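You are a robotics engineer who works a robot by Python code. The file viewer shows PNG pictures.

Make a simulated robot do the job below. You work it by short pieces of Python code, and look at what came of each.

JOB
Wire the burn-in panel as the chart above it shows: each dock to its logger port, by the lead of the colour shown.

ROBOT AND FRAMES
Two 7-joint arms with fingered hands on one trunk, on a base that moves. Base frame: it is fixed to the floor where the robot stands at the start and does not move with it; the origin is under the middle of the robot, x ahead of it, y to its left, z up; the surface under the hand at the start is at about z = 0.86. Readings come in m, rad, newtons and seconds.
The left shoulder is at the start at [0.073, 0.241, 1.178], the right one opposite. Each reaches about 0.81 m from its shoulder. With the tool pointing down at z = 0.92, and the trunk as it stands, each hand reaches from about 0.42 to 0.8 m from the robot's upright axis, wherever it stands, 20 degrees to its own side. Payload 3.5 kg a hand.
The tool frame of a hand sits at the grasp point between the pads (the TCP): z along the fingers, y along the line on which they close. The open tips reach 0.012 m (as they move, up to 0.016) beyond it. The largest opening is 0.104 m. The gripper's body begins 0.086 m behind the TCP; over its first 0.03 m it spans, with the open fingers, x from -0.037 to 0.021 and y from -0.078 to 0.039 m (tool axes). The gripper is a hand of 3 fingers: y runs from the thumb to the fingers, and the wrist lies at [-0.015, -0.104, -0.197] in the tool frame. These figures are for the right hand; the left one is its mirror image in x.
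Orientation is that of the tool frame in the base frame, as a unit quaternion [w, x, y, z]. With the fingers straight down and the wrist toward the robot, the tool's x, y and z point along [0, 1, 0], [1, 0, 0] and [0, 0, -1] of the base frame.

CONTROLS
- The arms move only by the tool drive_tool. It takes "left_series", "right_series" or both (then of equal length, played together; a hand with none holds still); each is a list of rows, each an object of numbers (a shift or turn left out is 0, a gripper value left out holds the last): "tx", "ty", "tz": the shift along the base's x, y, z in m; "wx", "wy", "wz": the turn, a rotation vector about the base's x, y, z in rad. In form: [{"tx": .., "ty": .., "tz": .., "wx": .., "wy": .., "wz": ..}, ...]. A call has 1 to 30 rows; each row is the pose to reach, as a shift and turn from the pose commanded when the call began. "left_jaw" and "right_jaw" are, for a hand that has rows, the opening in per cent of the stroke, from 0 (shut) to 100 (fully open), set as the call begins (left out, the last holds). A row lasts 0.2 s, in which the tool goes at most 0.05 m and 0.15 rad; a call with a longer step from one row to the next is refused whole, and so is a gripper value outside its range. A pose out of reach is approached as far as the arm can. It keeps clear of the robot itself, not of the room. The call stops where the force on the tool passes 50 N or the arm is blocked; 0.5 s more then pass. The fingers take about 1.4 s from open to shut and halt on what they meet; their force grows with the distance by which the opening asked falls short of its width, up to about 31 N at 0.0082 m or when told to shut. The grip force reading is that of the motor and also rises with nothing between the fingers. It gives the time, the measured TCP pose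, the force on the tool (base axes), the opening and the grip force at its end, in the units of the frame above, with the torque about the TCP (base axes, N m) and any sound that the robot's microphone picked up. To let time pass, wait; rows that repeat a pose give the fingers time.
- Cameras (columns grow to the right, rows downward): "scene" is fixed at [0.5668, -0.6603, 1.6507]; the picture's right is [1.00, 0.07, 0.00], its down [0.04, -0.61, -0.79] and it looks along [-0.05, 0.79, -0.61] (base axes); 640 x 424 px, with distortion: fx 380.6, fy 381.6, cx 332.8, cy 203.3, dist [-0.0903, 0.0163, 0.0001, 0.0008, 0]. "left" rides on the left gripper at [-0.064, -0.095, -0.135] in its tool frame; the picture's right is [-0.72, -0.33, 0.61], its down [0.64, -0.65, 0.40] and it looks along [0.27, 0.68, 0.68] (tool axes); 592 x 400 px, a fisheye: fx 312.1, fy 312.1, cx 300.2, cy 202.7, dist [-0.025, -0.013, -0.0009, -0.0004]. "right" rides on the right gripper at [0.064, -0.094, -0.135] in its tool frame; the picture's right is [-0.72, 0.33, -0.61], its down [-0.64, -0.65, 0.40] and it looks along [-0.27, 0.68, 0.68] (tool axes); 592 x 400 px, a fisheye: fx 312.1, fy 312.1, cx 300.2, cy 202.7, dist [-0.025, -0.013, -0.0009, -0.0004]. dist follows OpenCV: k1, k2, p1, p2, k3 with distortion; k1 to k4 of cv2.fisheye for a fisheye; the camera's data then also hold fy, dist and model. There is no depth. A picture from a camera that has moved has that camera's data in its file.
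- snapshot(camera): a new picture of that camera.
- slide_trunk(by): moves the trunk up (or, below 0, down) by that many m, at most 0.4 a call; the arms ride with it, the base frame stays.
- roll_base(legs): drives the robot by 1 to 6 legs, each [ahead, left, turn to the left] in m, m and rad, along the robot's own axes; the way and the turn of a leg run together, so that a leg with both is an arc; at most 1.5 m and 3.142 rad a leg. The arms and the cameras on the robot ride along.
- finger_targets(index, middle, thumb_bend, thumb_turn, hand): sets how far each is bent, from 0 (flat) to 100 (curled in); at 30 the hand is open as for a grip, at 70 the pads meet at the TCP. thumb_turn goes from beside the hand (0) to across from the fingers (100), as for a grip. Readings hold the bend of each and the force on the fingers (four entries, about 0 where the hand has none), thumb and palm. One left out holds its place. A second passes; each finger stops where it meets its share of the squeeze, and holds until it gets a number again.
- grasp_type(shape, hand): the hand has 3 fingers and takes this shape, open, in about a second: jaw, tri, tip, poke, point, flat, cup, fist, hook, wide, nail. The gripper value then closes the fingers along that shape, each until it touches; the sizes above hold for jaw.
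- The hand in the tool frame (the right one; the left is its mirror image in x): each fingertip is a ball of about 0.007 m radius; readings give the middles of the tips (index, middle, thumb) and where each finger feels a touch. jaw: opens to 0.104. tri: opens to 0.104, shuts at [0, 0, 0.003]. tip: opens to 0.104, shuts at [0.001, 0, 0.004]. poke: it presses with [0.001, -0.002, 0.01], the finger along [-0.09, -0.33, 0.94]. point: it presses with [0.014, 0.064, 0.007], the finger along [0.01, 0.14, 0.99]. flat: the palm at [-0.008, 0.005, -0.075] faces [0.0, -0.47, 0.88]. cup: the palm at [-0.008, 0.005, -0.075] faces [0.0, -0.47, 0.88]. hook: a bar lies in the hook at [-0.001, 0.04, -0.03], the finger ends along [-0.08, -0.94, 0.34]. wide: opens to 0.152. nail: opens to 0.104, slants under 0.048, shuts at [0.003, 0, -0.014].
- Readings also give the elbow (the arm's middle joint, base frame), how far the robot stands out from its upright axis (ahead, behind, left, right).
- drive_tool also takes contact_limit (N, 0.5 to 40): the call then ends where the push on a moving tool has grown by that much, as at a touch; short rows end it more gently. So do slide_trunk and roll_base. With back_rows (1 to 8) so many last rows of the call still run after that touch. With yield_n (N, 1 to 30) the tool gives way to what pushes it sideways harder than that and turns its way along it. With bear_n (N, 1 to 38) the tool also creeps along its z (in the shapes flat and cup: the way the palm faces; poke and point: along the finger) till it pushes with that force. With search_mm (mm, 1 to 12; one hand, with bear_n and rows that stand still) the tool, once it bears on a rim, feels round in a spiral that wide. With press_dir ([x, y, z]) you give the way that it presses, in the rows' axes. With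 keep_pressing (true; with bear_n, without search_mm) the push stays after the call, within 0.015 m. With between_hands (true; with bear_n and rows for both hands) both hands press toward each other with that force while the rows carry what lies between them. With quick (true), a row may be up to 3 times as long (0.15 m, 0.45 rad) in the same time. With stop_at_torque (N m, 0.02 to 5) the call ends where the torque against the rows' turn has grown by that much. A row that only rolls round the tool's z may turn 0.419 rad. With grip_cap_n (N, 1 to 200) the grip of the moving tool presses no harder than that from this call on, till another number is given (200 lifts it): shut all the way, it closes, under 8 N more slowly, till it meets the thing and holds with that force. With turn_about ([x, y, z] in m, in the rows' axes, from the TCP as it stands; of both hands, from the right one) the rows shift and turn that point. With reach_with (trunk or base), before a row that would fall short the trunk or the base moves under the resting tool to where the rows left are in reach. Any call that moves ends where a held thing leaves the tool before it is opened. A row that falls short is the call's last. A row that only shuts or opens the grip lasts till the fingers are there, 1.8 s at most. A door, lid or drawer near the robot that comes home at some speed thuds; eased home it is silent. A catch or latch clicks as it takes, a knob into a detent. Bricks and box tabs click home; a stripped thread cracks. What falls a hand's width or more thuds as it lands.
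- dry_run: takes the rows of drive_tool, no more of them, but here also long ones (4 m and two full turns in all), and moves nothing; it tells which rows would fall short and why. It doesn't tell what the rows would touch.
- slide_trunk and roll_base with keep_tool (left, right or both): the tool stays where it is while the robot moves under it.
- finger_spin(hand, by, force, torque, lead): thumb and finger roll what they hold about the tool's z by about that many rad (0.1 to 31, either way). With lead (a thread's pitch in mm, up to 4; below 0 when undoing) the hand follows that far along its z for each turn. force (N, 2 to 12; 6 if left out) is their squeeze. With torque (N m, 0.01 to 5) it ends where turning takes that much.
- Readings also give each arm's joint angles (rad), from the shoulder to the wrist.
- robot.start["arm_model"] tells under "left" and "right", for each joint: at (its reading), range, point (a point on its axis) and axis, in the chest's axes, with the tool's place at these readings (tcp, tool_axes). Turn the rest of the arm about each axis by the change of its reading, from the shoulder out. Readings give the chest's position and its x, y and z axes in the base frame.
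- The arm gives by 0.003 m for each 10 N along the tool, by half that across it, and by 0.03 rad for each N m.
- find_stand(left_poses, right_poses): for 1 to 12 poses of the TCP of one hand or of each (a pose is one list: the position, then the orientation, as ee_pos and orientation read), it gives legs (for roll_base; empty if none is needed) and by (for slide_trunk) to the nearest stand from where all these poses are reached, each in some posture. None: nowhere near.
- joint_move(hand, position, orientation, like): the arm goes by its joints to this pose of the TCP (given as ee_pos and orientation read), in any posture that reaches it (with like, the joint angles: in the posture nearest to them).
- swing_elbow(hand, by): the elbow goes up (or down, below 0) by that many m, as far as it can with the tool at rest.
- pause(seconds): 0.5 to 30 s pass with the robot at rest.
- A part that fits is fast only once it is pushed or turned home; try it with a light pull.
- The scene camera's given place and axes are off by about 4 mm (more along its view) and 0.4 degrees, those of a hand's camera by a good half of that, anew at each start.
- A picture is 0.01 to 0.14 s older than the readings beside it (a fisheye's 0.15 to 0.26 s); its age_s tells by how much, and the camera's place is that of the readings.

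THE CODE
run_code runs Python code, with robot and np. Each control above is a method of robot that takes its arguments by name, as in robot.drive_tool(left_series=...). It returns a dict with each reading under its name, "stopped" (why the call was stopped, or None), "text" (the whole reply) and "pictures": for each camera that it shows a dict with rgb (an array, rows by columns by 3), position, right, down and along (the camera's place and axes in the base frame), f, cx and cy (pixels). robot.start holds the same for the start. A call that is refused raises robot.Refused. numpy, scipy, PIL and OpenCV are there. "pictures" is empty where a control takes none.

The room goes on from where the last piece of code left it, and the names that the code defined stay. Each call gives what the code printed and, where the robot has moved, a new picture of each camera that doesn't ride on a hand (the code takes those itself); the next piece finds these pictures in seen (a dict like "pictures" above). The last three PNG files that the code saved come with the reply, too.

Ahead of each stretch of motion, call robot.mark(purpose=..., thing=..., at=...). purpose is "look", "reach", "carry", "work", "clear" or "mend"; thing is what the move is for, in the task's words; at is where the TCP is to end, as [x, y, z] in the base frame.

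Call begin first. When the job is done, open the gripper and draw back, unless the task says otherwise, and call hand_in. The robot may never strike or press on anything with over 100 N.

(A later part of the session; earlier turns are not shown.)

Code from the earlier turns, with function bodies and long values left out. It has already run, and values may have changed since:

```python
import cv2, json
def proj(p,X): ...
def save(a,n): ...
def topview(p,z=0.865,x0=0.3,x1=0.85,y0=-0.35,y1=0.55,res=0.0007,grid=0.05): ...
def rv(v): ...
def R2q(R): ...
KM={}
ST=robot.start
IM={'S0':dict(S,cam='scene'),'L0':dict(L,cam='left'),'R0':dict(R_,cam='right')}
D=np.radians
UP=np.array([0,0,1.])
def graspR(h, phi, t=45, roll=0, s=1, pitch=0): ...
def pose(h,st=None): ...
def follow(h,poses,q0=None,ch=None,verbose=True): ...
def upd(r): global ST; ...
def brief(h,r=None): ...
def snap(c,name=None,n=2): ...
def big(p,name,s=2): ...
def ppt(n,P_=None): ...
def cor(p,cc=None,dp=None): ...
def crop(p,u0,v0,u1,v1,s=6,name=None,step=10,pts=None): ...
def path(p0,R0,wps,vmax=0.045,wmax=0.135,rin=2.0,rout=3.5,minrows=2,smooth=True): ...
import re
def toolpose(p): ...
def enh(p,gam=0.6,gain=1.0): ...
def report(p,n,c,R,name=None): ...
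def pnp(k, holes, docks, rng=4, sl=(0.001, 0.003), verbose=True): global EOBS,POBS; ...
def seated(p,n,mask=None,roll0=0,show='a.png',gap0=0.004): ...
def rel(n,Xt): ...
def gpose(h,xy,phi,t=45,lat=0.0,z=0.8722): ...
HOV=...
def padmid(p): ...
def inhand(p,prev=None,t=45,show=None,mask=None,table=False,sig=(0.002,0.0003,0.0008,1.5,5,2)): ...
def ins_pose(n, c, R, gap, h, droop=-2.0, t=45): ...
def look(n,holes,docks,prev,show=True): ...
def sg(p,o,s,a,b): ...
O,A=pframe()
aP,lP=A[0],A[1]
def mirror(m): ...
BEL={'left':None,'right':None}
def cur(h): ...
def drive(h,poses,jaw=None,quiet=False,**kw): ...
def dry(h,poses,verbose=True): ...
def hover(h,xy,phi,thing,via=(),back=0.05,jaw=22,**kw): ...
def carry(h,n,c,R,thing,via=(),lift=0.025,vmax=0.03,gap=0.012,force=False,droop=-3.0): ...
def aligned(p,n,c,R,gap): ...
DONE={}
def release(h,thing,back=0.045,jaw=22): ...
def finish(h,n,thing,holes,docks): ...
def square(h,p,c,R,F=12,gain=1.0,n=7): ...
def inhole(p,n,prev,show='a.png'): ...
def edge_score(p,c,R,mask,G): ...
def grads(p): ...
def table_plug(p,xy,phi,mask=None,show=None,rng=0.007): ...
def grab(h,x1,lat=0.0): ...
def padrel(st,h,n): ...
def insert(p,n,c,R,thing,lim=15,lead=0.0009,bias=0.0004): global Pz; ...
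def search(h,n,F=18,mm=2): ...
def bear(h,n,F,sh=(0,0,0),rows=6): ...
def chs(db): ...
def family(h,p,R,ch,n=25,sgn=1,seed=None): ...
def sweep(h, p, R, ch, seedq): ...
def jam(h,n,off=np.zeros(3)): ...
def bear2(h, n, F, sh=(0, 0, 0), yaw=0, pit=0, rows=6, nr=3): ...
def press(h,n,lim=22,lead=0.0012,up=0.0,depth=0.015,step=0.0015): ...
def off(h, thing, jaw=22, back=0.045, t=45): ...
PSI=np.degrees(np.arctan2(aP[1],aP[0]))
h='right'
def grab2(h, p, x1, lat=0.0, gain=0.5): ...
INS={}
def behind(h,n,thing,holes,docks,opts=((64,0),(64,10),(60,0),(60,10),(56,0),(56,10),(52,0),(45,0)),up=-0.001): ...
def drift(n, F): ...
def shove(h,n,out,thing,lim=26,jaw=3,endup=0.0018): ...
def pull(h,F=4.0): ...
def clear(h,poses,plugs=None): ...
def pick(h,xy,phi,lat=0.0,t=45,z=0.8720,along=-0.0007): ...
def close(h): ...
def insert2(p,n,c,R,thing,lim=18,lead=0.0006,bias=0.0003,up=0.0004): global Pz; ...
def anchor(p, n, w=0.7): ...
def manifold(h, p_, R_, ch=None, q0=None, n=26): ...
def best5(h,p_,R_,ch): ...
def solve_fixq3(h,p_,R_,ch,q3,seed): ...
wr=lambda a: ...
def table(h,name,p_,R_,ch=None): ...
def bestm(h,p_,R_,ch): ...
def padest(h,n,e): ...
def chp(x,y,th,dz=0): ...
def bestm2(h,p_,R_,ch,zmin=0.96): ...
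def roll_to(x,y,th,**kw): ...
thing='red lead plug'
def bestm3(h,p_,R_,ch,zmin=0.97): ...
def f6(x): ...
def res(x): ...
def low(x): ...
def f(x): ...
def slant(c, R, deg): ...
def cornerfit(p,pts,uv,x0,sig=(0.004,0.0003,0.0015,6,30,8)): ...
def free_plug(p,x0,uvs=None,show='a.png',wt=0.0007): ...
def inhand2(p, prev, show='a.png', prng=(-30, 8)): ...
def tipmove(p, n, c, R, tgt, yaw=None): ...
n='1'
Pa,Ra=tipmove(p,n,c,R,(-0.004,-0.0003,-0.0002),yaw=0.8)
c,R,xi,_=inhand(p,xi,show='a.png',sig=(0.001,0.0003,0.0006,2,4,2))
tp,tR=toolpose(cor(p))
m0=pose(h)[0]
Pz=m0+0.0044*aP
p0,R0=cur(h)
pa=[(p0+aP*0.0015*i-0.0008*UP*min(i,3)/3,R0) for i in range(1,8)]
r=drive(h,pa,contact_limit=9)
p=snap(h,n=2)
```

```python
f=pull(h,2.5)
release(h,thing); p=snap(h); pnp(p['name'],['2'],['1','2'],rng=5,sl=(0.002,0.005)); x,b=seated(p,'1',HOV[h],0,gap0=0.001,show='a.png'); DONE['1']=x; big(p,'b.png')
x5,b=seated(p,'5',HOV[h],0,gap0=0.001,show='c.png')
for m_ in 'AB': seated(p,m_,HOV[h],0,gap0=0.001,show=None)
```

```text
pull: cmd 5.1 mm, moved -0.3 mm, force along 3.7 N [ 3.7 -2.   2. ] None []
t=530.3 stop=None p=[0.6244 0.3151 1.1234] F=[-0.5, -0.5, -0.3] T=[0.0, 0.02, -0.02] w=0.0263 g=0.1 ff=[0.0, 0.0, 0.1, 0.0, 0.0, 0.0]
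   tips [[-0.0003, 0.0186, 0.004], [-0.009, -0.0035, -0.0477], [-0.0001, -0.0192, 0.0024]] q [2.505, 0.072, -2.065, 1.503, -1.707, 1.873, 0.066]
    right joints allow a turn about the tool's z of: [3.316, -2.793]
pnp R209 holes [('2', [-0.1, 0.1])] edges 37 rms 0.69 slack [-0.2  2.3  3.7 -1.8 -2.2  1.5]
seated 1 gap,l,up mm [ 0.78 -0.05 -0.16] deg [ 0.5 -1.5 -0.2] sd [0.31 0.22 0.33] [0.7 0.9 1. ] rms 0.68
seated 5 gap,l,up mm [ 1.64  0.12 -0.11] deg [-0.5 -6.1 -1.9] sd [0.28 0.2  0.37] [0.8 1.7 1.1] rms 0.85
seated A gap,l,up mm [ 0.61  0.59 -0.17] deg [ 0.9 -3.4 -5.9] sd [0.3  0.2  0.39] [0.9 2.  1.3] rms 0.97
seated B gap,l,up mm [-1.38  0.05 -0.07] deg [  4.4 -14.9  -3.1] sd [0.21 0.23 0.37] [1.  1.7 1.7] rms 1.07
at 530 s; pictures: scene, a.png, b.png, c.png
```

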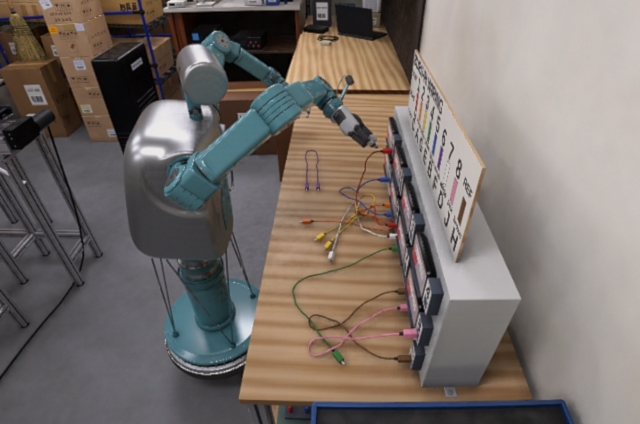

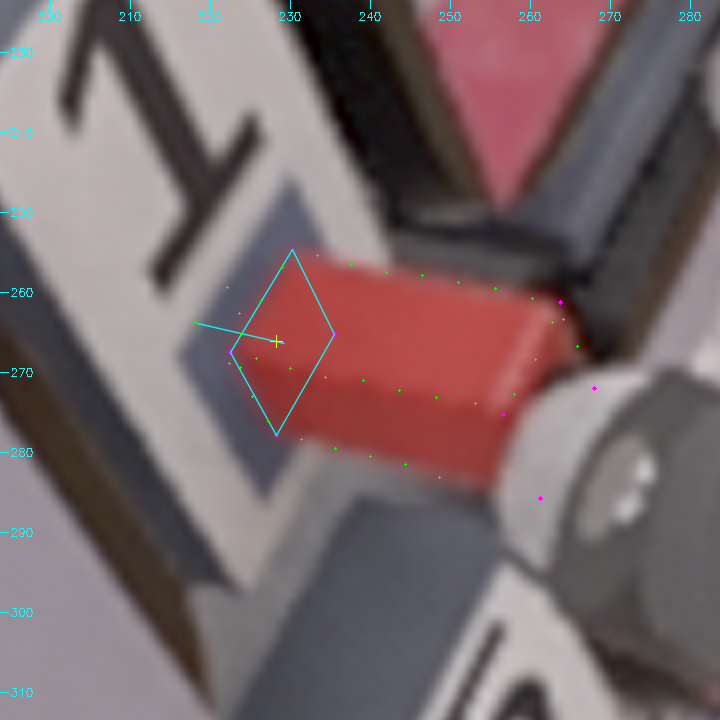

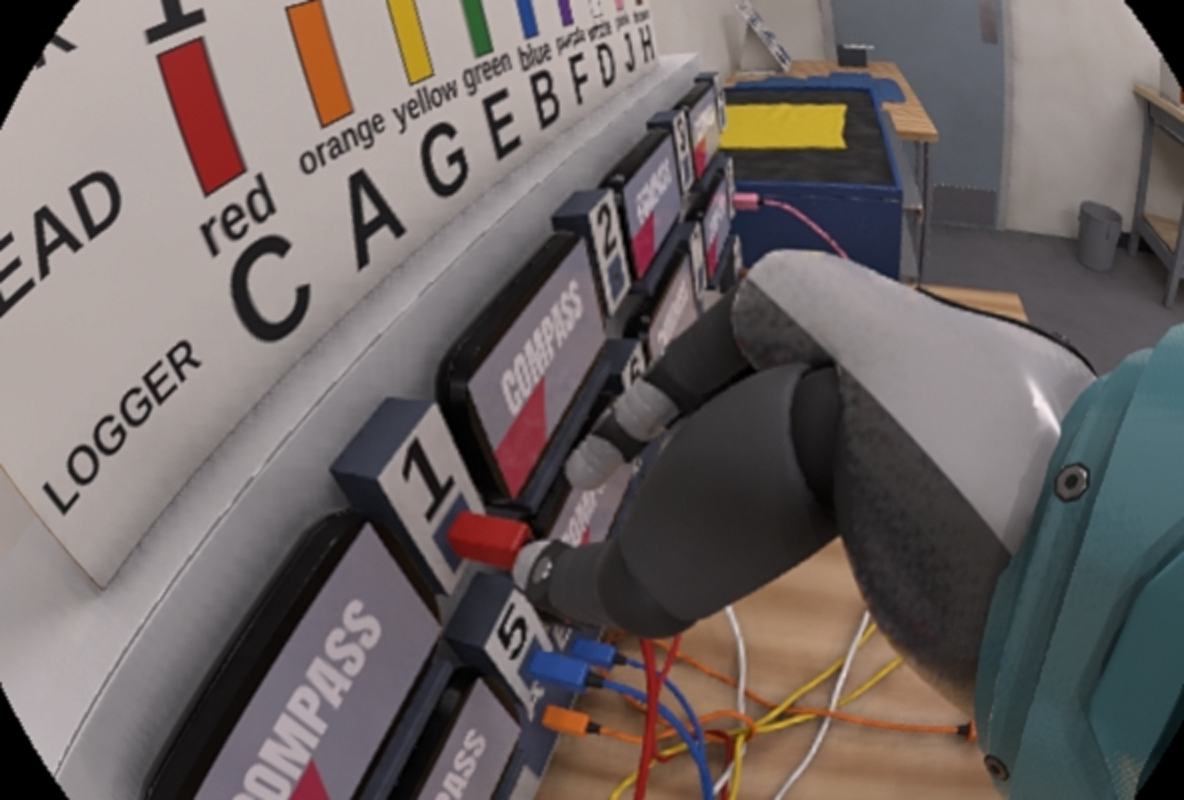

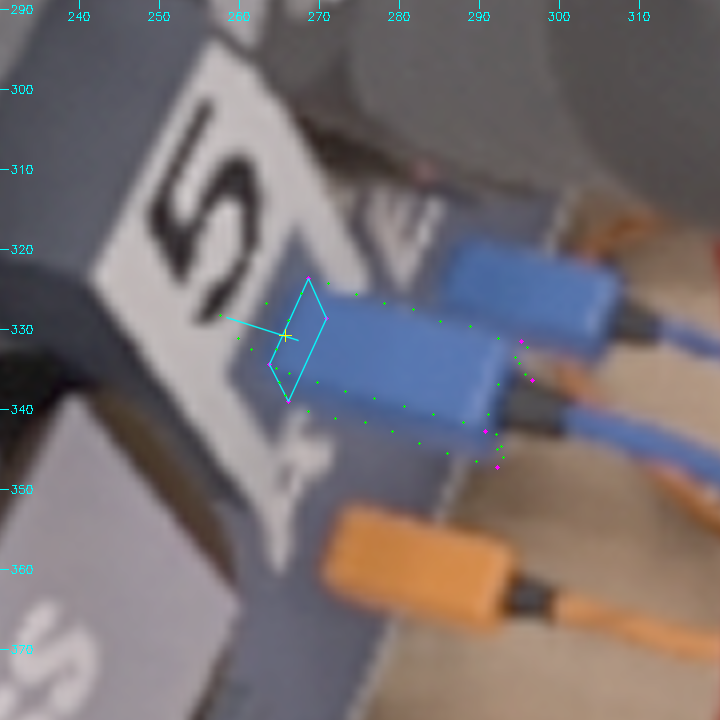

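```python
p0,R0=cur(h); T_=np.array([0.535,0.175,0.965]); Rl=graspR(h,75,45)
pa=path(p0,R0,[(np.array([0.57,0.29,1.13]),graspR(h,15,50)),(np.array([0.535,0.21,1.05]),graspR(h,55,45)),(T_,Rl)])
r=dry(h,pa); print(clear(h,pa)); follow(h,pa)
if 'every row' in r['text']:
    robot.mark(purpose='look',thing='tangle of leads',at=T_.tolist()); drive(h,pa); p=snap(h,n=4); big(p,'a.png'); print(proj(cor(p),np.array([0.6,0.33,0.87])))
```

```text
right hand would fall short: row 8, 9, 10, 11, 12, 13 (row 8: joint 4 at its end (1 is at the shoulder); short by 0.01 m and 0.052 rad; another posture of the arm reaches the last pose; with reach_with the robot looks for a place from which the rows are in reach)
(0.0256, 0, 12, '1')
  max err 0.0182 min margin 0.00 end q [ 1.45  1.51 -1.25  2.49 -2.38  0.92 -1.09] elbow [ 0.277 -0.197  1.094]
at 530 s; pictures: scene
```

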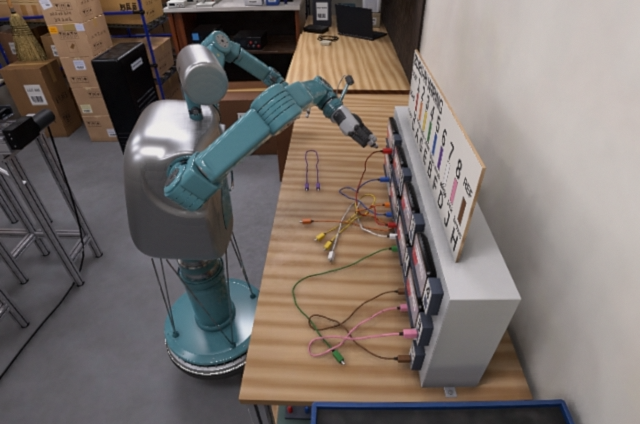

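```python
def camat(h,P_,R_):
    q=dict(cor(p)); tp,tR=toolpose(q); dR=R_@tR.T
    q['position']=P_+dR@(np.array(q['position'])-tp)
    for k in('right','down','along'): q[k]=dR@np.array(q[k])
    return q
pts_=np.array([[0.6,0.33,0.87],[0.64,0.40,0.87],[0.55,0.24,0.87],[0.66,0.24,0.88]])
for T_,ph_,t_ in(([0.575,0.19,0.97],90,45),([0.585,0.17,0.97],85,40),([0.59,0.16,0.98],95,40),([0.57,0.18,0.98],100,45)):
    T_=np.array(T_); Rl=graspR(h,ph_,t_); q=camat(h,T_,Rl); print(T_,ph_,t_,[np.round(proj(q,X)).tolist() for X in pts_])
    pa=path(p0,R0,[(np.array([0.595,0.28,1.14]),graspR(h,20,48)),(np.array([0.59,0.21,1.06]),graspR(h,62,42)),(T_,Rl)]); dry(h,pa); print(clear(h,pa))
```

```text
[0.575 0.19  0.97 ] 90 45 [[180.0, 265.0], [155.0, 225.0], [234.0, 337.0], [280.0, 236.0]]
every row is in reach
(0.0232, 0, 12, '1')
[0.585 0.17  0.97 ] 85 40 [[143.0, 267.0], [117.0, 225.0], [199.0, 339.0], [241.0, 236.0]]
every row is in reach
(0.023, 0, 12, '1')
[0.59 0.16 0.98] 95 40 [[153.0, 253.0], [136.0, 210.0], [190.0, 329.0], [248.0, 238.0]]
every row is in reach
(0.0231, 0, 12, '1')
[0.57 0.18 0.98] 100 45 [[196.0, 250.0], [179.0, 209.0], [232.0, 322.0], [292.0, 234.0]]
every row is in reach
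(0.0233, 0, 12, '1')
at 530 s; pictures: scene
```

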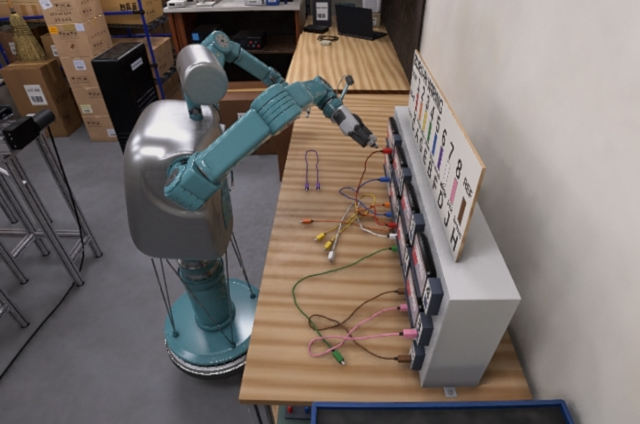

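```python
T_=np.array([0.59,0.165,0.965]); Rl=graspR(h,95,42)
pa=path(p0,R0,[(np.array([0.595,0.28,1.145]),graspR(h,20,48)),(np.array([0.59,0.205,1.06]),graspR(h,62,42)),(T_,Rl)]); r=dry(h,pa)
if 'every row' in r['text']:
    robot.mark(purpose='look',thing='tangle of leads',at=T_.tolist()); drive(h,pa); p=snap(h,n=5); big(p,'a.png'); crop(p,90,170,290,370,6,'b.png')
    s=snap('scene',n=6); a=s['rgb'][170:265,300:400].astype(np.float32); a=cv2.resize(a,None,fx=11,fy=11,interpolation=cv2.INTER_LANCZOS4); b=cv2.GaussianBlur(a,(0,0),12); save(np.clip(a+1.2*(a-b),0,255).astype(np.uint8),'c.png')
```

```text
every row is in reach
t=533.8 stop=None p=[0.5889 0.1653 0.9644] F=[-0.3, -0.1, -0.3] T=[0.01, -0.02, 0.02] w=0.0259 g=0.1 ff=[0.1, 0.0, 0.0, 0.0, 0.1, 0.0]
   tips [[-0.0003, 0.0186, 0.004], [-0.009, -0.0035, -0.0477], [-0.0001, -0.0192, 0.0024]] q [2.349, 1.398, -2.182, 2.058, -1.635, 0.545, -2.023]
    right joints allow a turn about the tool's z of: [5.585, -0.175]
at 534 s; pictures: scene, a.png, b.png, c.png
```

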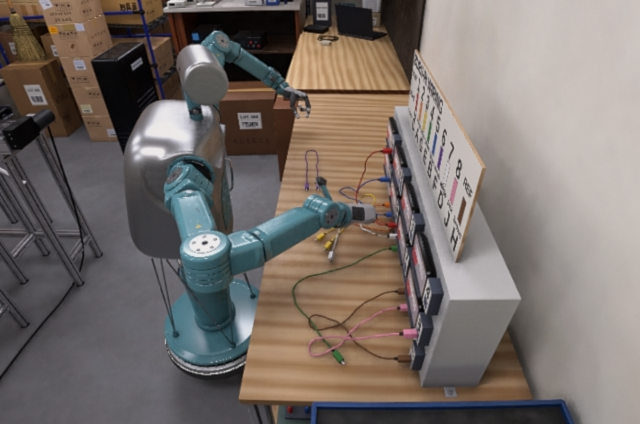

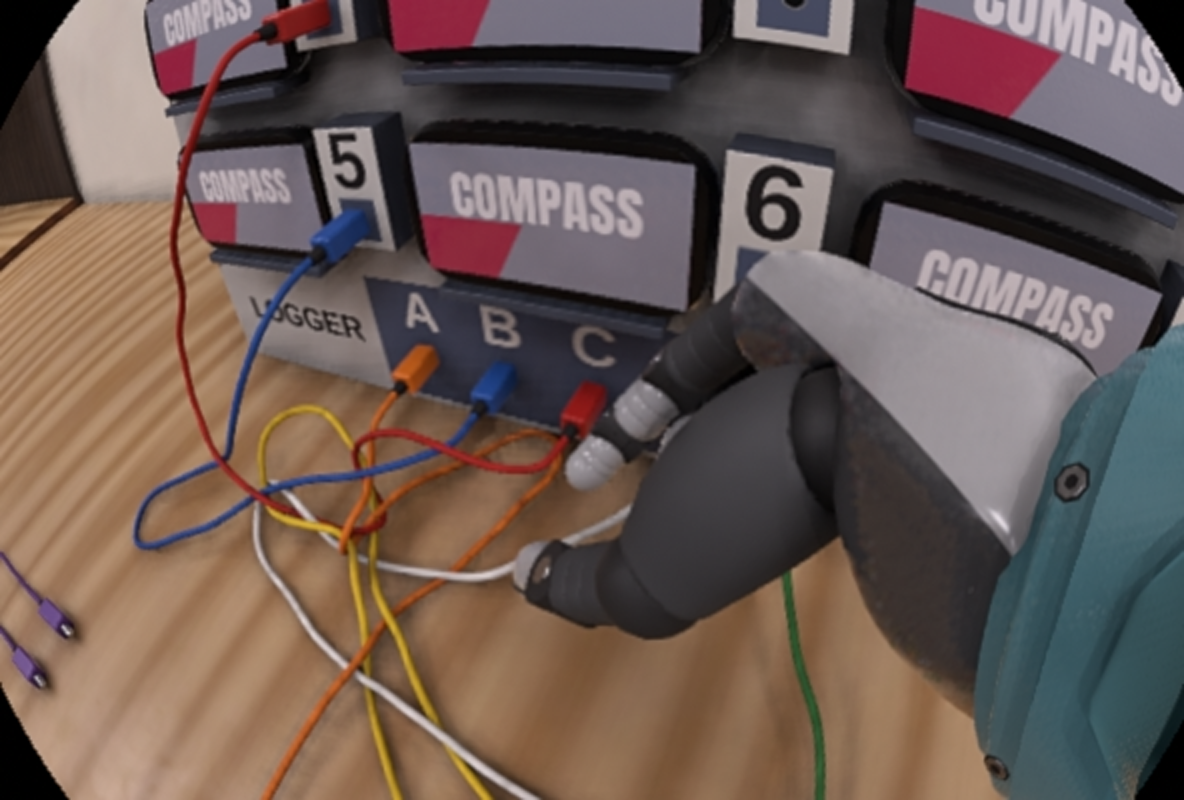

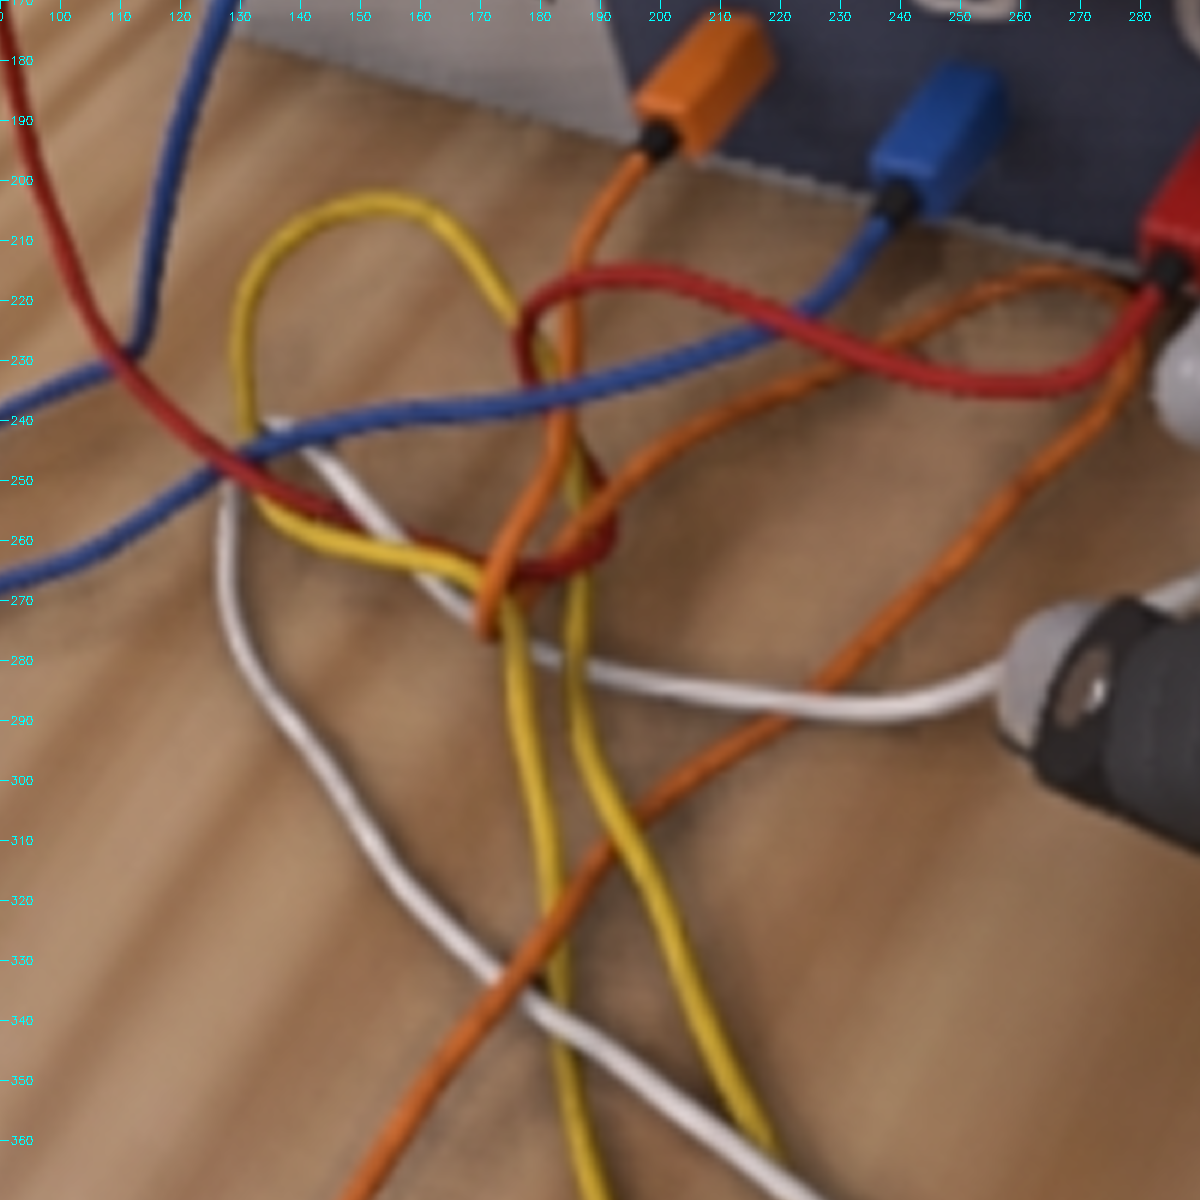

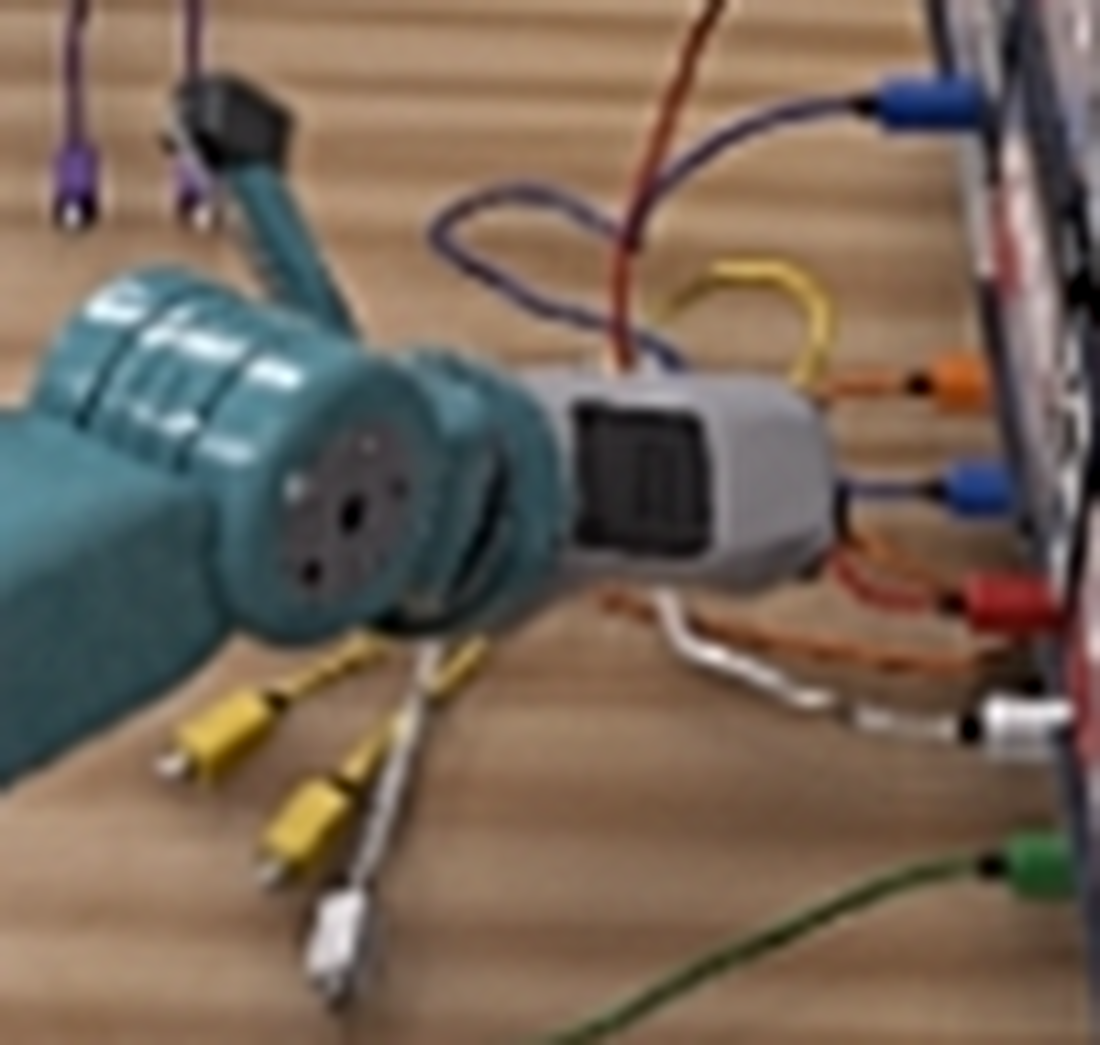

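```python
pT=p; pc=cor(p)
s=snap('scene',n=4); save(topview(cor(s),z=0.867,x0=0.38,x1=0.62,y0=0.02,y1=0.30,res=0.0003,grid=0.02),'a.png')
def mleft(P_,ph,t,b,dz=0,th=0,bx=0.0,zmin=0.97):
    # margin of the left arm, by mirroring onto the right one
    Pm=np.array([P_[0],-P_[1],P_[2]]); return bestm3('right',Pm,graspR('right',-ph,t),chp(bx,-b,-th,dz),zmin)
for b in (-0.2,-0.13,-0.05,0.05):
    print('b',b)
    for nm,P_,ph_ in (('Y2',(0.483,0.178,0.872),-127),('mid',(0.45,0.0,0.96),-115),('end',(0.45,-0.22,1.05),-100),('purple',(0.442,0.443,0.872),-84),('F',ppt('F')-0.014*aP,PSI),('G',ppt('G')-0.014*aP,PSI),('6',ppt('6')-0.014*aP,PSI),('7',ppt('7')-0.014*aP,PSI),('3',ppt('3')-0.014*aP,PSI)):
        print('   ',nm,mleft(P_,ph_,47,b))
```

```text
b -0.2
    Y2 -0.62 [ 0.96  1.08 -0.6   1.13 -0.98  1.57 -3.63] el [ 0.22 -0.3   1.  ]
    mid 0.21 [ 0.91  1.26 -0.6   2.04 -1.15  0.95 -2.79] el [ 0.18 -0.32  1.03]
    end 0.25 [ 1.53  0.63 -1.    2.26 -2.04  1.2  -1.46] el [ 0.35 -0.2   1.05]
    purple None
    F 0.39 [ 1.84  0.47 -1.9   1.46 -2.44  1.62 -0.12] el [ 0.38 -0.15  1.1 ]
    G 0.37 [ 2.01  0.23 -2.2   1.37 -2.15  1.5   0.04] el [ 0.39 -0.09  1.15]
    6 0.37 [ 2.27  0.64 -2.2   1.68 -2.19  1.5  -0.15] el [ 0.33 -0.2   1.2 ]
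    7 0.37 [ 2.24  0.1  -2.2   1.39 -1.9   1.57 -0.  ] el [ 0.38 -0.05  1.22]
    3 0.37 [ 2.44  0.08 -2.2   1.3  -1.74  1.58 -0.2 ] el [ 0.35 -0.04  1.27]
b -0.13
    Y2 -0.46 [ 0.89  1.08 -0.6   1.4  -1.    1.38 -3.46] el [ 0.21 -0.37  0.99]
    mid 0.38 [ 0.95  1.04 -0.6   2.13 -1.46  1.   -2.48] el [ 0.23 -0.36  0.99]
    end 0.37 [ 1.5   0.34 -1.    2.15 -2.21  1.34 -1.41] el [ 0.38 -0.19  1.03]
    purple -0.82 [ 1.99  1.58 -2.2   1.01 -0.25  1.13 -3.82] el [ 0.12 -0.41  1.09]
    F 0.37 [ 2.01  0.18 -2.2   1.35 -2.13  1.51  0.06] el [ 0.4  -0.14  1.15]
    G 0.37 [ 1.99  0.03 -2.2   1.2  -2.06  1.53  0.05] el [ 0.4  -0.1   1.14]
    6 0.37 [ 2.27  0.45 -2.2   1.64 -2.08  1.55 -0.04] el [ 0.36 -0.22  1.22]
    7 0.29 [ 2.21 -0.11 -2.2   1.17 -1.81  1.59 -0.03] el [ 0.38 -0.05  1.2 ]
    3 0.27 [ 2.4  -0.14 -2.2   1.07 -1.66  1.61 -0.23] el [ 0.35 -0.05  1.25]
b -0.05
    Y2 -0.25 [ 0.86  0.99 -0.6   1.61 -1.13  1.23 -3.25] el [ 0.22 -0.44  0.97]
    mid 0.35 [ 1.26  0.91 -1.    2.17 -1.68  0.86 -2.18] el [ 0.28 -0.42  1.01]
    end 0.56 [ 1.77  0.18 -1.3   1.95 -2.24  1.15 -1.19] el [ 0.4  -0.22  1.1 ]
    purple -0.53 [ 2.16  1.77 -2.2   1.49 -0.58  0.88 -3.53] el [ 0.07 -0.49  1.07]
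    F 0.34 [ 1.97 -0.06 -2.2   1.13 -2.02  1.54  0.04] el [ 0.4  -0.15  1.14]
    G 0.24 [ 1.79 -0.17 -1.9   0.88 -2.3   1.68 -0.12] el [ 0.39 -0.12  1.09]
    6 0.37 [ 2.27  0.21 -2.2   1.51 -1.95  1.58  0.02] el [ 0.37 -0.23  1.22]
    7 0.08 [ 1.85 -0.32 -1.6   0.74 -2.47  1.86 -0.32] el [ 0.38 -0.07  1.11]
    3 0.01 [ 2.07 -0.39 -1.6   0.56 -2.34  1.85 -0.5 ] el [ 0.36 -0.05  1.17]
b 0.05
    Y2 -0.05 [ 1.11  0.94 -1.    1.76 -1.18  0.94 -3.05] el [ 0.26 -0.52  0.99]
    mid 0.42 [ 1.25  0.54 -1.    2.09 -2.01  1.02 -1.94] el [ 0.34 -0.43  0.97]
    end 0.29 [ 2.08 -0.11 -1.6   1.61 -2.14  0.87 -0.97] el [ 0.38 -0.23  1.18]
    purple 0.03 [ 2.7   2.03 -2.5   1.9  -1.22  0.86 -2.97] el [ 0.04 -0.57  0.99]
    F 0.02 [ 1.64 -0.39 -1.6   0.53 -2.64  1.69 -0.3 ] el [ 0.36 -0.15  1.06]
    G None
    6 0.30 [ 2.23 -0.1  -2.2   1.23 -1.8   1.6   0.01] el [ 0.37 -0.24  1.21]
    7 None
    3 None
at 534 s; pictures: a.png
```

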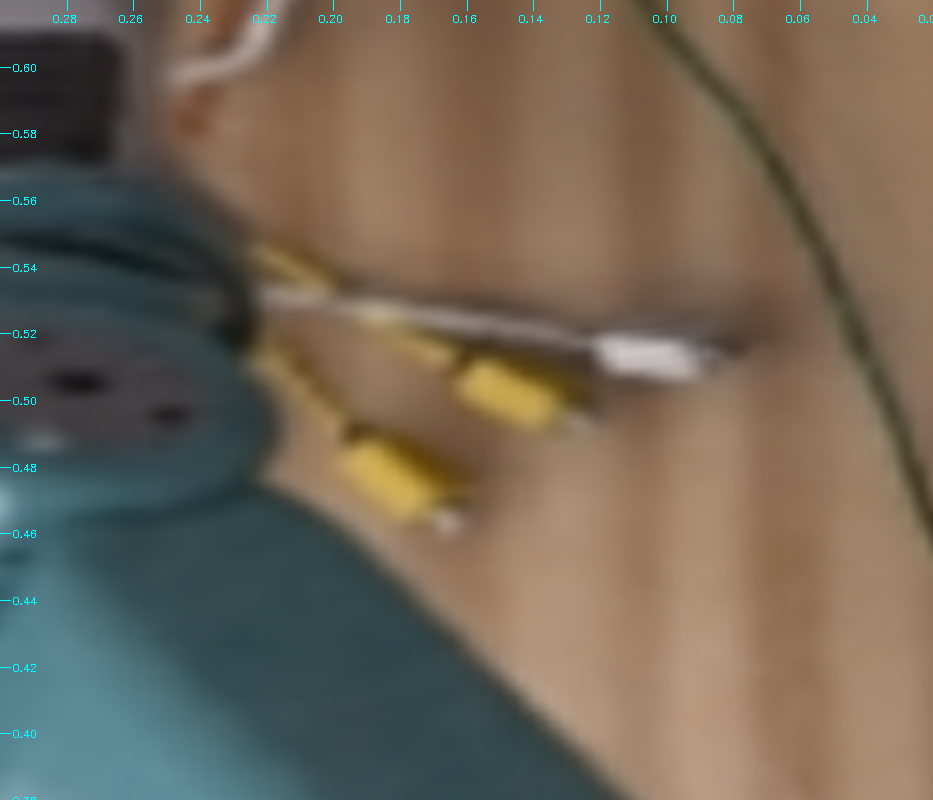

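```python
print('Y2 from b=0.15',mleft((0.475,0.18,0.872),-127,45,0.15),'|',mleft((0.475,0.18,0.872),-127,38,0.15),'| end',mleft((0.44,-0.15,1.02),-110,45,0.15))
b_=np.array(ST['robot x, y, heading']); Rb=rv(UP*b_[2])
T_=np.r_[b_[:2],0]+Rb@np.array([0.37,-0.47,1.01]); Rp=graspR('right',np.degrees(b_[2])+72,45); p0,R0=cur('right')
pa=path(p0,R0,[(np.array([0.55,0.06,1.0]),graspR('right',92,44)),(T_,Rp)]); r=dry('right',pa); follow('right',pa); print(T_)
if 'every row' in r['text']:
    robot.mark(purpose='clear',thing='red lead plug',at=T_.tolist()); drive('right',pa); print(ST['right_elbow'])
```

```text
Y2 from b=0.15 0.28 [ 1.33  0.78 -1.3   1.84 -1.4   0.72 -2.72] el [ 0.31 -0.58  1.  ] | 0.41 [ 1.36  0.77 -1.3   1.9  -1.59  0.78 -2.59] el [ 0.32 -0.58  1.01] | end 0.21 [ 1.99 -0.19 -1.6   1.46 -2.04  0.75 -1.27] el [ 0.38 -0.31  1.16]
every row is in reach
  max err 0.0001 min margin 0.26 end q [ 2.2   2.14 -1.62  1.99 -1.11  1.12 -2.74] elbow [ 0.103 -0.212  1.044]
[ 0.4786 -0.0697  1.01  ]
t=536.1 stop=None p=[ 0.4785 -0.0691  1.0095] F=[1.0, -0.7, -0.1] T=[-0.01, 0.05, 0.02] w=0.0259 g=0.0 ff=[0.0, 0.1, 0.1, 0.0, 0.0, 0.1]
   tips [[-0.0003, 0.0186, 0.004], [-0.009, -0.0035, -0.0477], [-0.0001, -0.0192, 0.0024]] q [2.41, 2.152, -1.717, 1.986, -1.194, 1.229, -2.697]
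    right joints allow a turn about the tool's z of: [1.745, -0.175]
[0.1131, -0.2041, 1.0157]
at 536 s; pictures: scene
```

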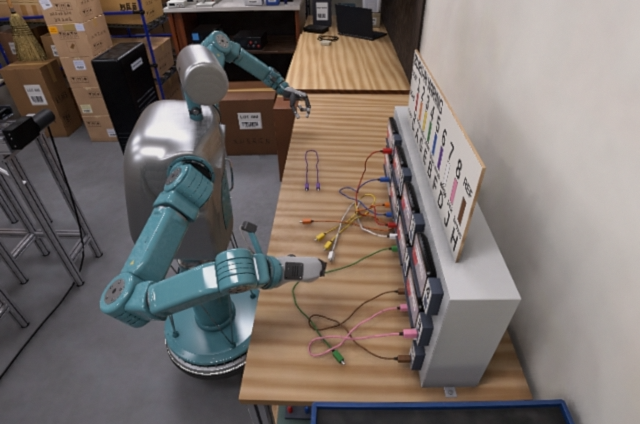

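```python
h='left'; thing='yellow lead plug'
robot.mark(purpose='reach',thing=thing,at=[0.475,0.18,0.872]); roll_to(0.0,0.15,0)
s=snap('scene',n=4); save(topview(cor(s),z=0.867,x0=0.36,x1=0.72,y0=-0.3,y1=0.5,res=0.0006),'a.png')
p0,R0=cur(h); print(p0,np.round(ST['left_joint angles'],2),ST['left_elbow'])
G,Rg=gpose(h,(0.475,0.18),-127,42); Hv=G-0.05*Rg[:,2]
pa=path(p0,R0,[(np.array([0.47,0.38,0.975]),graspR(h,-108,42)),(Hv,Rg)]); r=dry(h,pa+[(G,Rg)]); follow(h,pa+[(G,Rg)]); print(clear(h,pa))
```

```text
base [-0.0029, 0.1485, -0.002] None L [0.4715, 0.5989, 0.9481] R [0.3688, -0.322, 1.0116] []
[0.4715 0.5989 0.9481] [ 0.05  2.15 -0.61  1.66  0.52  0.78  2.14] [0.15, 0.6494, 1.248]
every row is in reach
  max err 0.0110 min margin 0.00 end q [-0.93  2.57  0.67  1.86  0.47  0.25  2.11] elbow [0.35  0.539 1.186]
(0.072, 9, 7, '5')
at 538 s; pictures: scene, a.png
```

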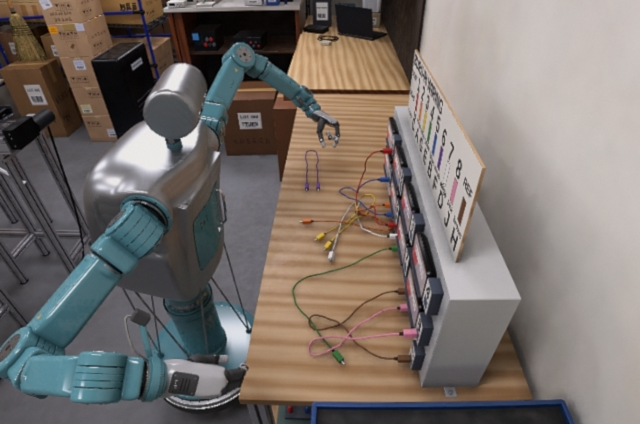

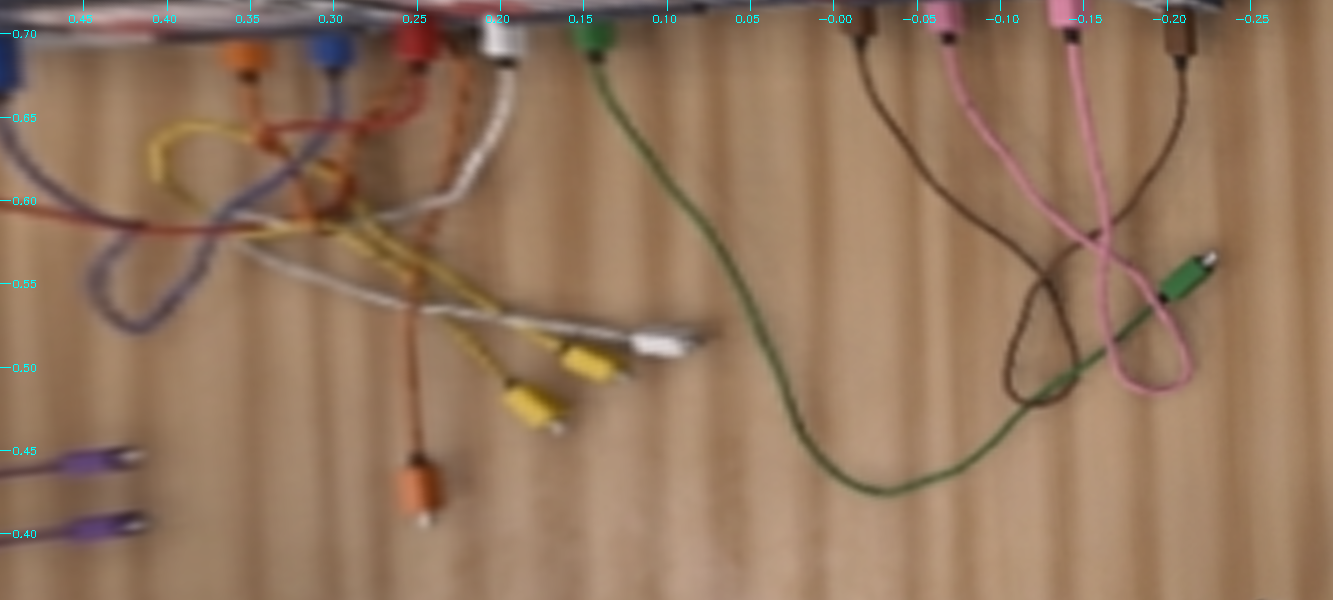

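```python
robot.mark(purpose='reach',thing=thing,at=G.tolist()); drive(h,pa,jaw=22); print(ST['left_elbow'])
p=snap(h); big(p,'a.png')
x1,_=table_plug(p,(0.475,0.18),-127,show='b.png')
```

```text
t=540.9 stop=None p=[0.4976 0.2065 0.9125] F=[0.7, 1.0, -0.1] T=[0.01, 0.01, 0.01] w=0.0232 g=0.0 ff=[0.0, 0.0, 0.0, 0.0, 0.1, 0.1]
   tips [[-0.0002, 0.0186, 0.0038], [0.0094, -0.0043, -0.0475], [-0.0002, -0.0199, 0.0033]] q [-0.817, 2.552, 0.63, 1.808, 0.286, 0.389, 2.334]
    left joints allow a turn about the tool's z of: [0.698, 0.0]
[0.3399, 0.5376, 1.212]
plug centre [0.4764 0.1805] phi,roll,pitch [-127.     3.5    0.6] score 0.68 rms 0.88 n 24
at 541 s; pictures: scene, a.png, b.png
```

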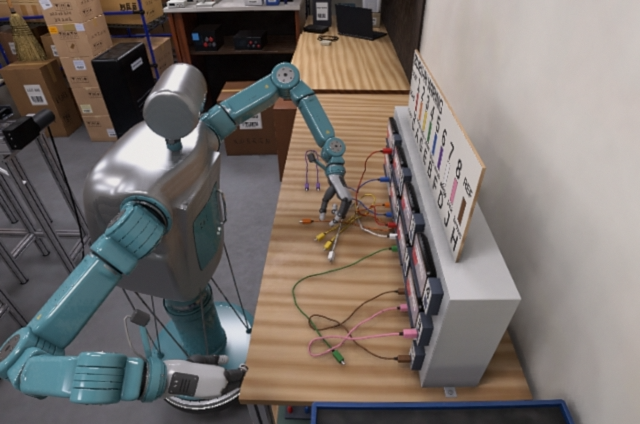

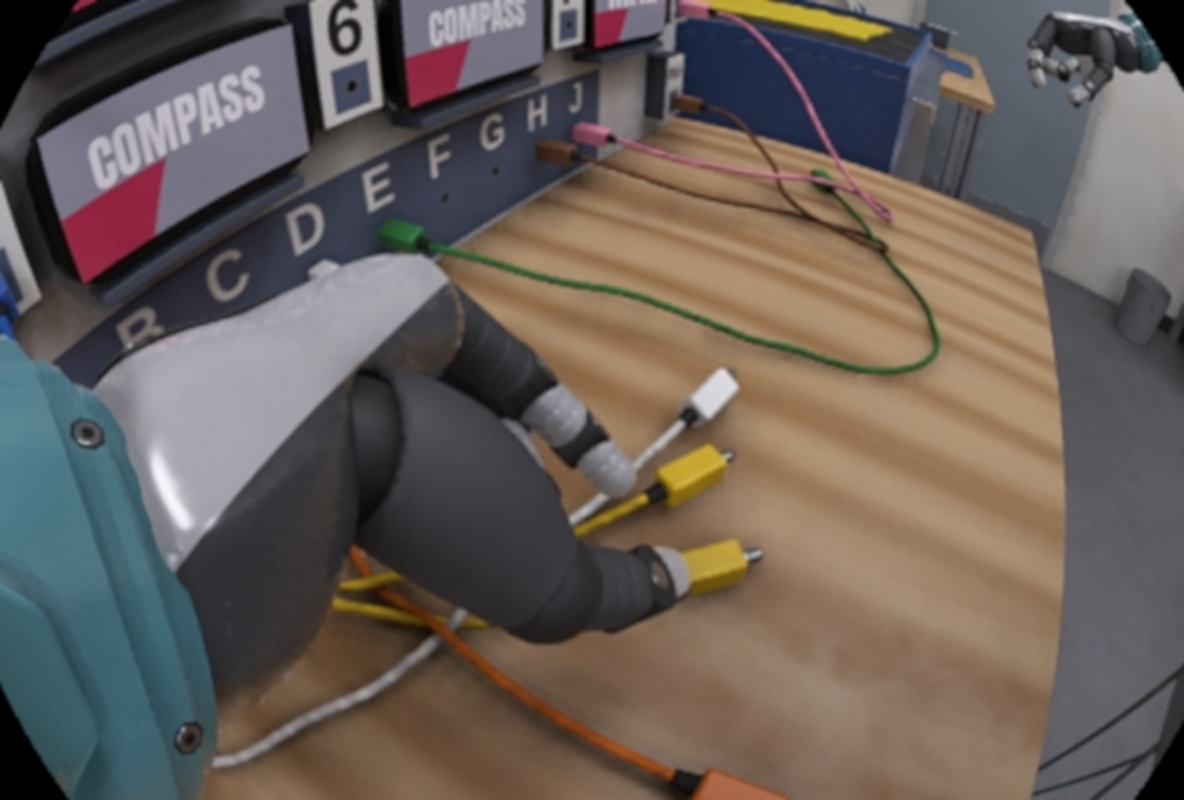

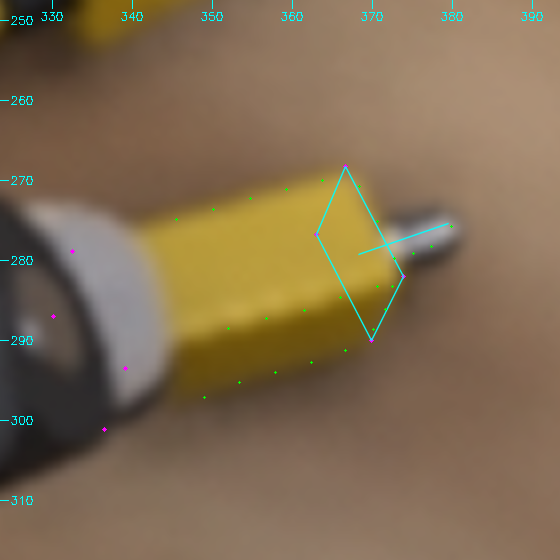

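```python
print(KM['left']['rng'].T)
for k,v in IM.items():
    if v['cam']=='left' and v.get('st'): print(k,np.round(v['st']['left_joint angles'],2),np.round(v['st']['left_ee_pos'],2),np.round(v['st']['left_elbow'],2),np.round(v['st']['robot x, y, heading'],2)) if k in('L7','L24','L37','L38') or int(k[1:])>100 else None
G,Rg=gpose(h,x1[:2],-127,42); p0,R0=cur(h)
pa=path(p0,R0,[(G,Rg),(np.array([0.45,0.10,0.93]),graspR(h,-120,50)),(np.array([0.43,-0.02,1.0]),graspR(h,-112,55)),(np.array([0.42,-0.12,1.06]),graspR(h,-108,58))]); dry(h,pa); q_,o=follow(h,pa)
for k in o[::3]: print(np.round(k[0],2),round(k[2],2))
```

```text
[[-1.1519 -0.4014 -2.5656  0.0349 -2.8623 -2.0071 -3.002 ]
 [ 2.9671  2.5656  2.5656  2.5133  2.8623  2.0071  3.002 ]]
L7 [ 1.26  0.22 -1.2   1.18  0.28 -1.66  2.75] [0.68 0.16 0.9 ] [0.35 0.28 1.06] [ 0. -0.  0.]
L24 [ 1.26  0.21 -1.19  1.16  0.27 -1.65  2.74] [0.69 0.16 0.9 ] [0.35 0.27 1.06] [ 0. -0.  0.]
L37 [ 1.07  0.38 -0.87  1.24 -0.08 -1.65  2.38] [0.68 0.31 0.91] [0.31 0.33 1.02] [ 0. -0.  0.]
L38 [ 1.05  0.39 -0.87  1.27 -0.08 -1.65  2.39] [0.68 0.31 0.9 ] [0.31 0.33 1.02] [ 0. -0.  0.]
L151 [ 0.05  2.15 -0.61  1.66  0.52  0.78  2.15] [0.34 0.84 0.95] [0.01 0.81 1.25] [-0.    0.29  0.26]
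L197 [ 0.05  2.15 -0.61  1.66  0.52  0.78  2.14] [0.34 0.85 0.95] [0.02 0.81 1.25] [-0.    0.29  0.26]
L214 [-0.82  2.55  0.63  1.81  0.29  0.39  2.33] [0.5  0.21 0.91] [0.34 0.54 1.21] [-0.    0.15 -0.  ]
left hand would fall short: row 5, 6, 7, 8, 9, 10, 11, 12, 13 (row 5: joint 2, 7 at its end (1 is at the shoulder); short by 0.044 m and 0.07 rad; another posture of the arm reaches the last pose; with reach_with the robot looks for a place from which the rows are in reach)
  max err 0.2859 min margin 0.00 end q [-1.09  2.57  1.49  2.01  0.7  -0.74  2.52] elbow [0.36  0.526 1.169]
[-0.84  2.57  0.61  1.81  0.38  0.37  2.23] 0.0
[-0.95  2.57  0.83  1.98  0.81  0.07  1.94] 0.0
[-1.15  2.57  1.3   2.05  0.76 -0.41  2.18] 0.0
[-1.12  2.57  1.47  2.02  0.7  -0.69  2.46] 0.0
[-1.09  2.57  1.49  2.01  0.7  -0.74  2.52] 0.0
at 541 s; pictures: scene
```

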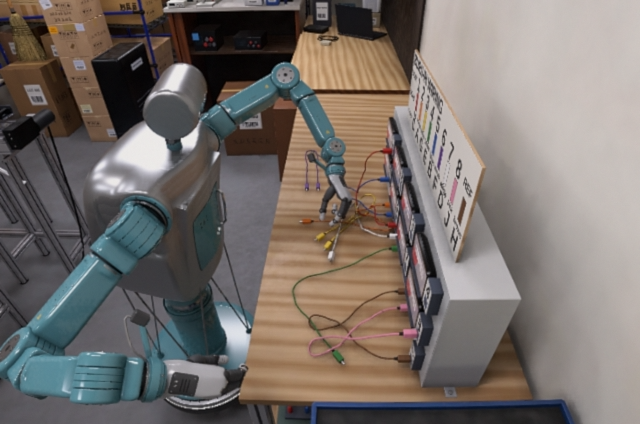

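```python
pnp(p['name'],['F','G','6'],['6'],rng=6,sl=(0.002,0.005)); x1,_=table_plug(p,x1[:2],-127,show='b.png')
G,Rg=gpose(h,x1[:2],-127,40); dry(h,[(G+[0,0,0.016],Rg),(G,Rg)])
for T_,ph_,t_ in (([0.44,0.16,0.98],-118,52),([0.43,0.18,1.0],-115,55),([0.42,0.17,1.02],-115,58),([0.45,0.19,0.99],-110,55)):
    pa=path(G,Rg,[(np.array(T_),graspR(h,ph_,t_))]); print(T_); dry(h,[(G,Rg)]+pa); follow(h,[(G,Rg)]+pa)
```

```text
pnp L214 holes [('F', [0.0, 0.1]), ('G', [0.1, 0.1]), ('6', [-0.1, 0.1])] edges 17 rms 0.36 slack [-0.6 -0.4 -1.1 -2.6  0.2  0.3]
plug centre [0.4764 0.1812] phi,roll,pitch [-127.5    3.4    0.6] score 0.69 rms 0.85 n 24
every row is in reach
[0.44, 0.16, 0.98]
every row is in reach
  max err 0.0114 min margin 0.00 end q [-0.65  2.49  0.67  2.15  0.97  0.16  1.95] elbow [0.307 0.556 1.244]
[0.43, 0.18, 1.0]
every row is in reach
  max err 0.0114 min margin 0.00 end q [-0.56  2.4   0.61  2.23  1.03  0.17  1.92] elbow [0.281 0.578 1.25 ]
[0.42, 0.17, 1.02]
every row is in reach
  max err 0.0114 min margin 0.00 end q [-0.54  2.39  0.64  2.26  1.09  0.17  1.93] elbow [0.276 0.581 1.253]
[0.45, 0.19, 0.99]
every row is in reach
  max err 0.0114 min margin 0.00 end q [-0.64  2.33  0.67  2.21  1.22  0.07  1.71] elbow [0.282 0.593 1.229]
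at 541 s; pictures: scene, b.png
```

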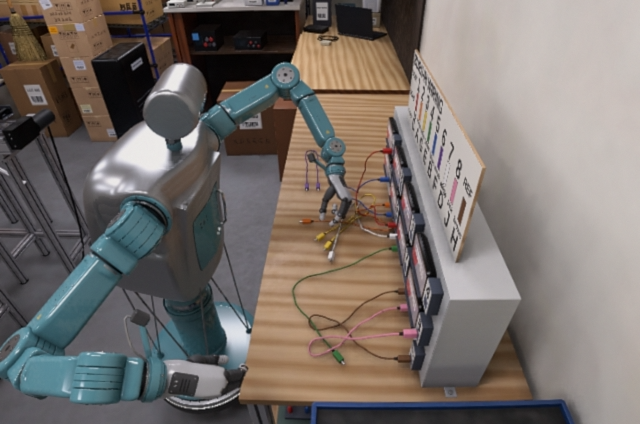

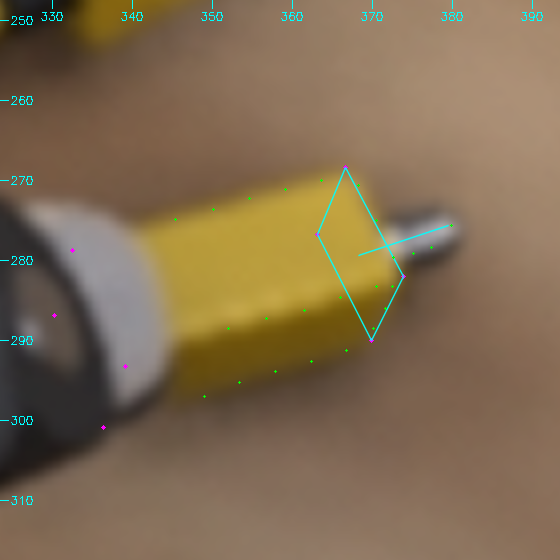

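```python
def pinch(h,xy,ph,t=45,along=-0.0015,cap=200,pitch=0.0,z=0.8716,show='a.png'):
    dz=pick(h,xy,ph,t=t,along=along,z=z)
    if dz>0.0025:
        p=snap(h); big(p,'a.png'); print('stopped high'); return None
    ff=ST[h+'_finger forces']; up=0.0005 if ff[0]+ff[4]>1.5 else 0.0
    r=upd(robot.drive_tool(**{h+'_series':[dict(tz=up)]*4,h+'_jaw':0},grip_cap_n=cap)); brief(h); BEL[h]=None
    p=snap(h); c,R,xh,_=inhand(p,np.r_[0.0148,0,-0.002,0,D(t-45+pitch),0],show=show,sig=(0.003,0.0004,0.001,3,2,3)); return c,R,xh
tp,tR=toolpose(cor(p)); e=tp-cur(h)[0]; print(e)
robot.mark(purpose='reach',thing=thing,at=G.tolist())
g=pinch(h,x1[:2]-0.7*e[:2],np.degrees(x1[2]),t=40,cap=22)
```

```text
[-0.0013 -0.0009  0.0036]
t=543.7 stop=None p=[0.4789 0.1836 0.8745] F=[-0.3, -0.5, 0.3] T=[0.02, 0.03, 0.03] w=0.0232 g=0.0 ff=[0.1, 0.0, 0.1, 0.1, 0.0, 0.0]
   tips [[-0.0002, 0.0186, 0.0038], [0.0094, -0.0043, -0.0475], [-0.0002, -0.0199, 0.0033]] q [-0.96, 2.56, 0.724, 1.852, 0.145, 0.234, 2.388]
    left joints allow a turn about the tool's z of: [0.524, 0.0]
dz 0.0029 dxy [-0.0013 -0.0003]
stopped high
at 544 s; pictures: scene, a.png
```

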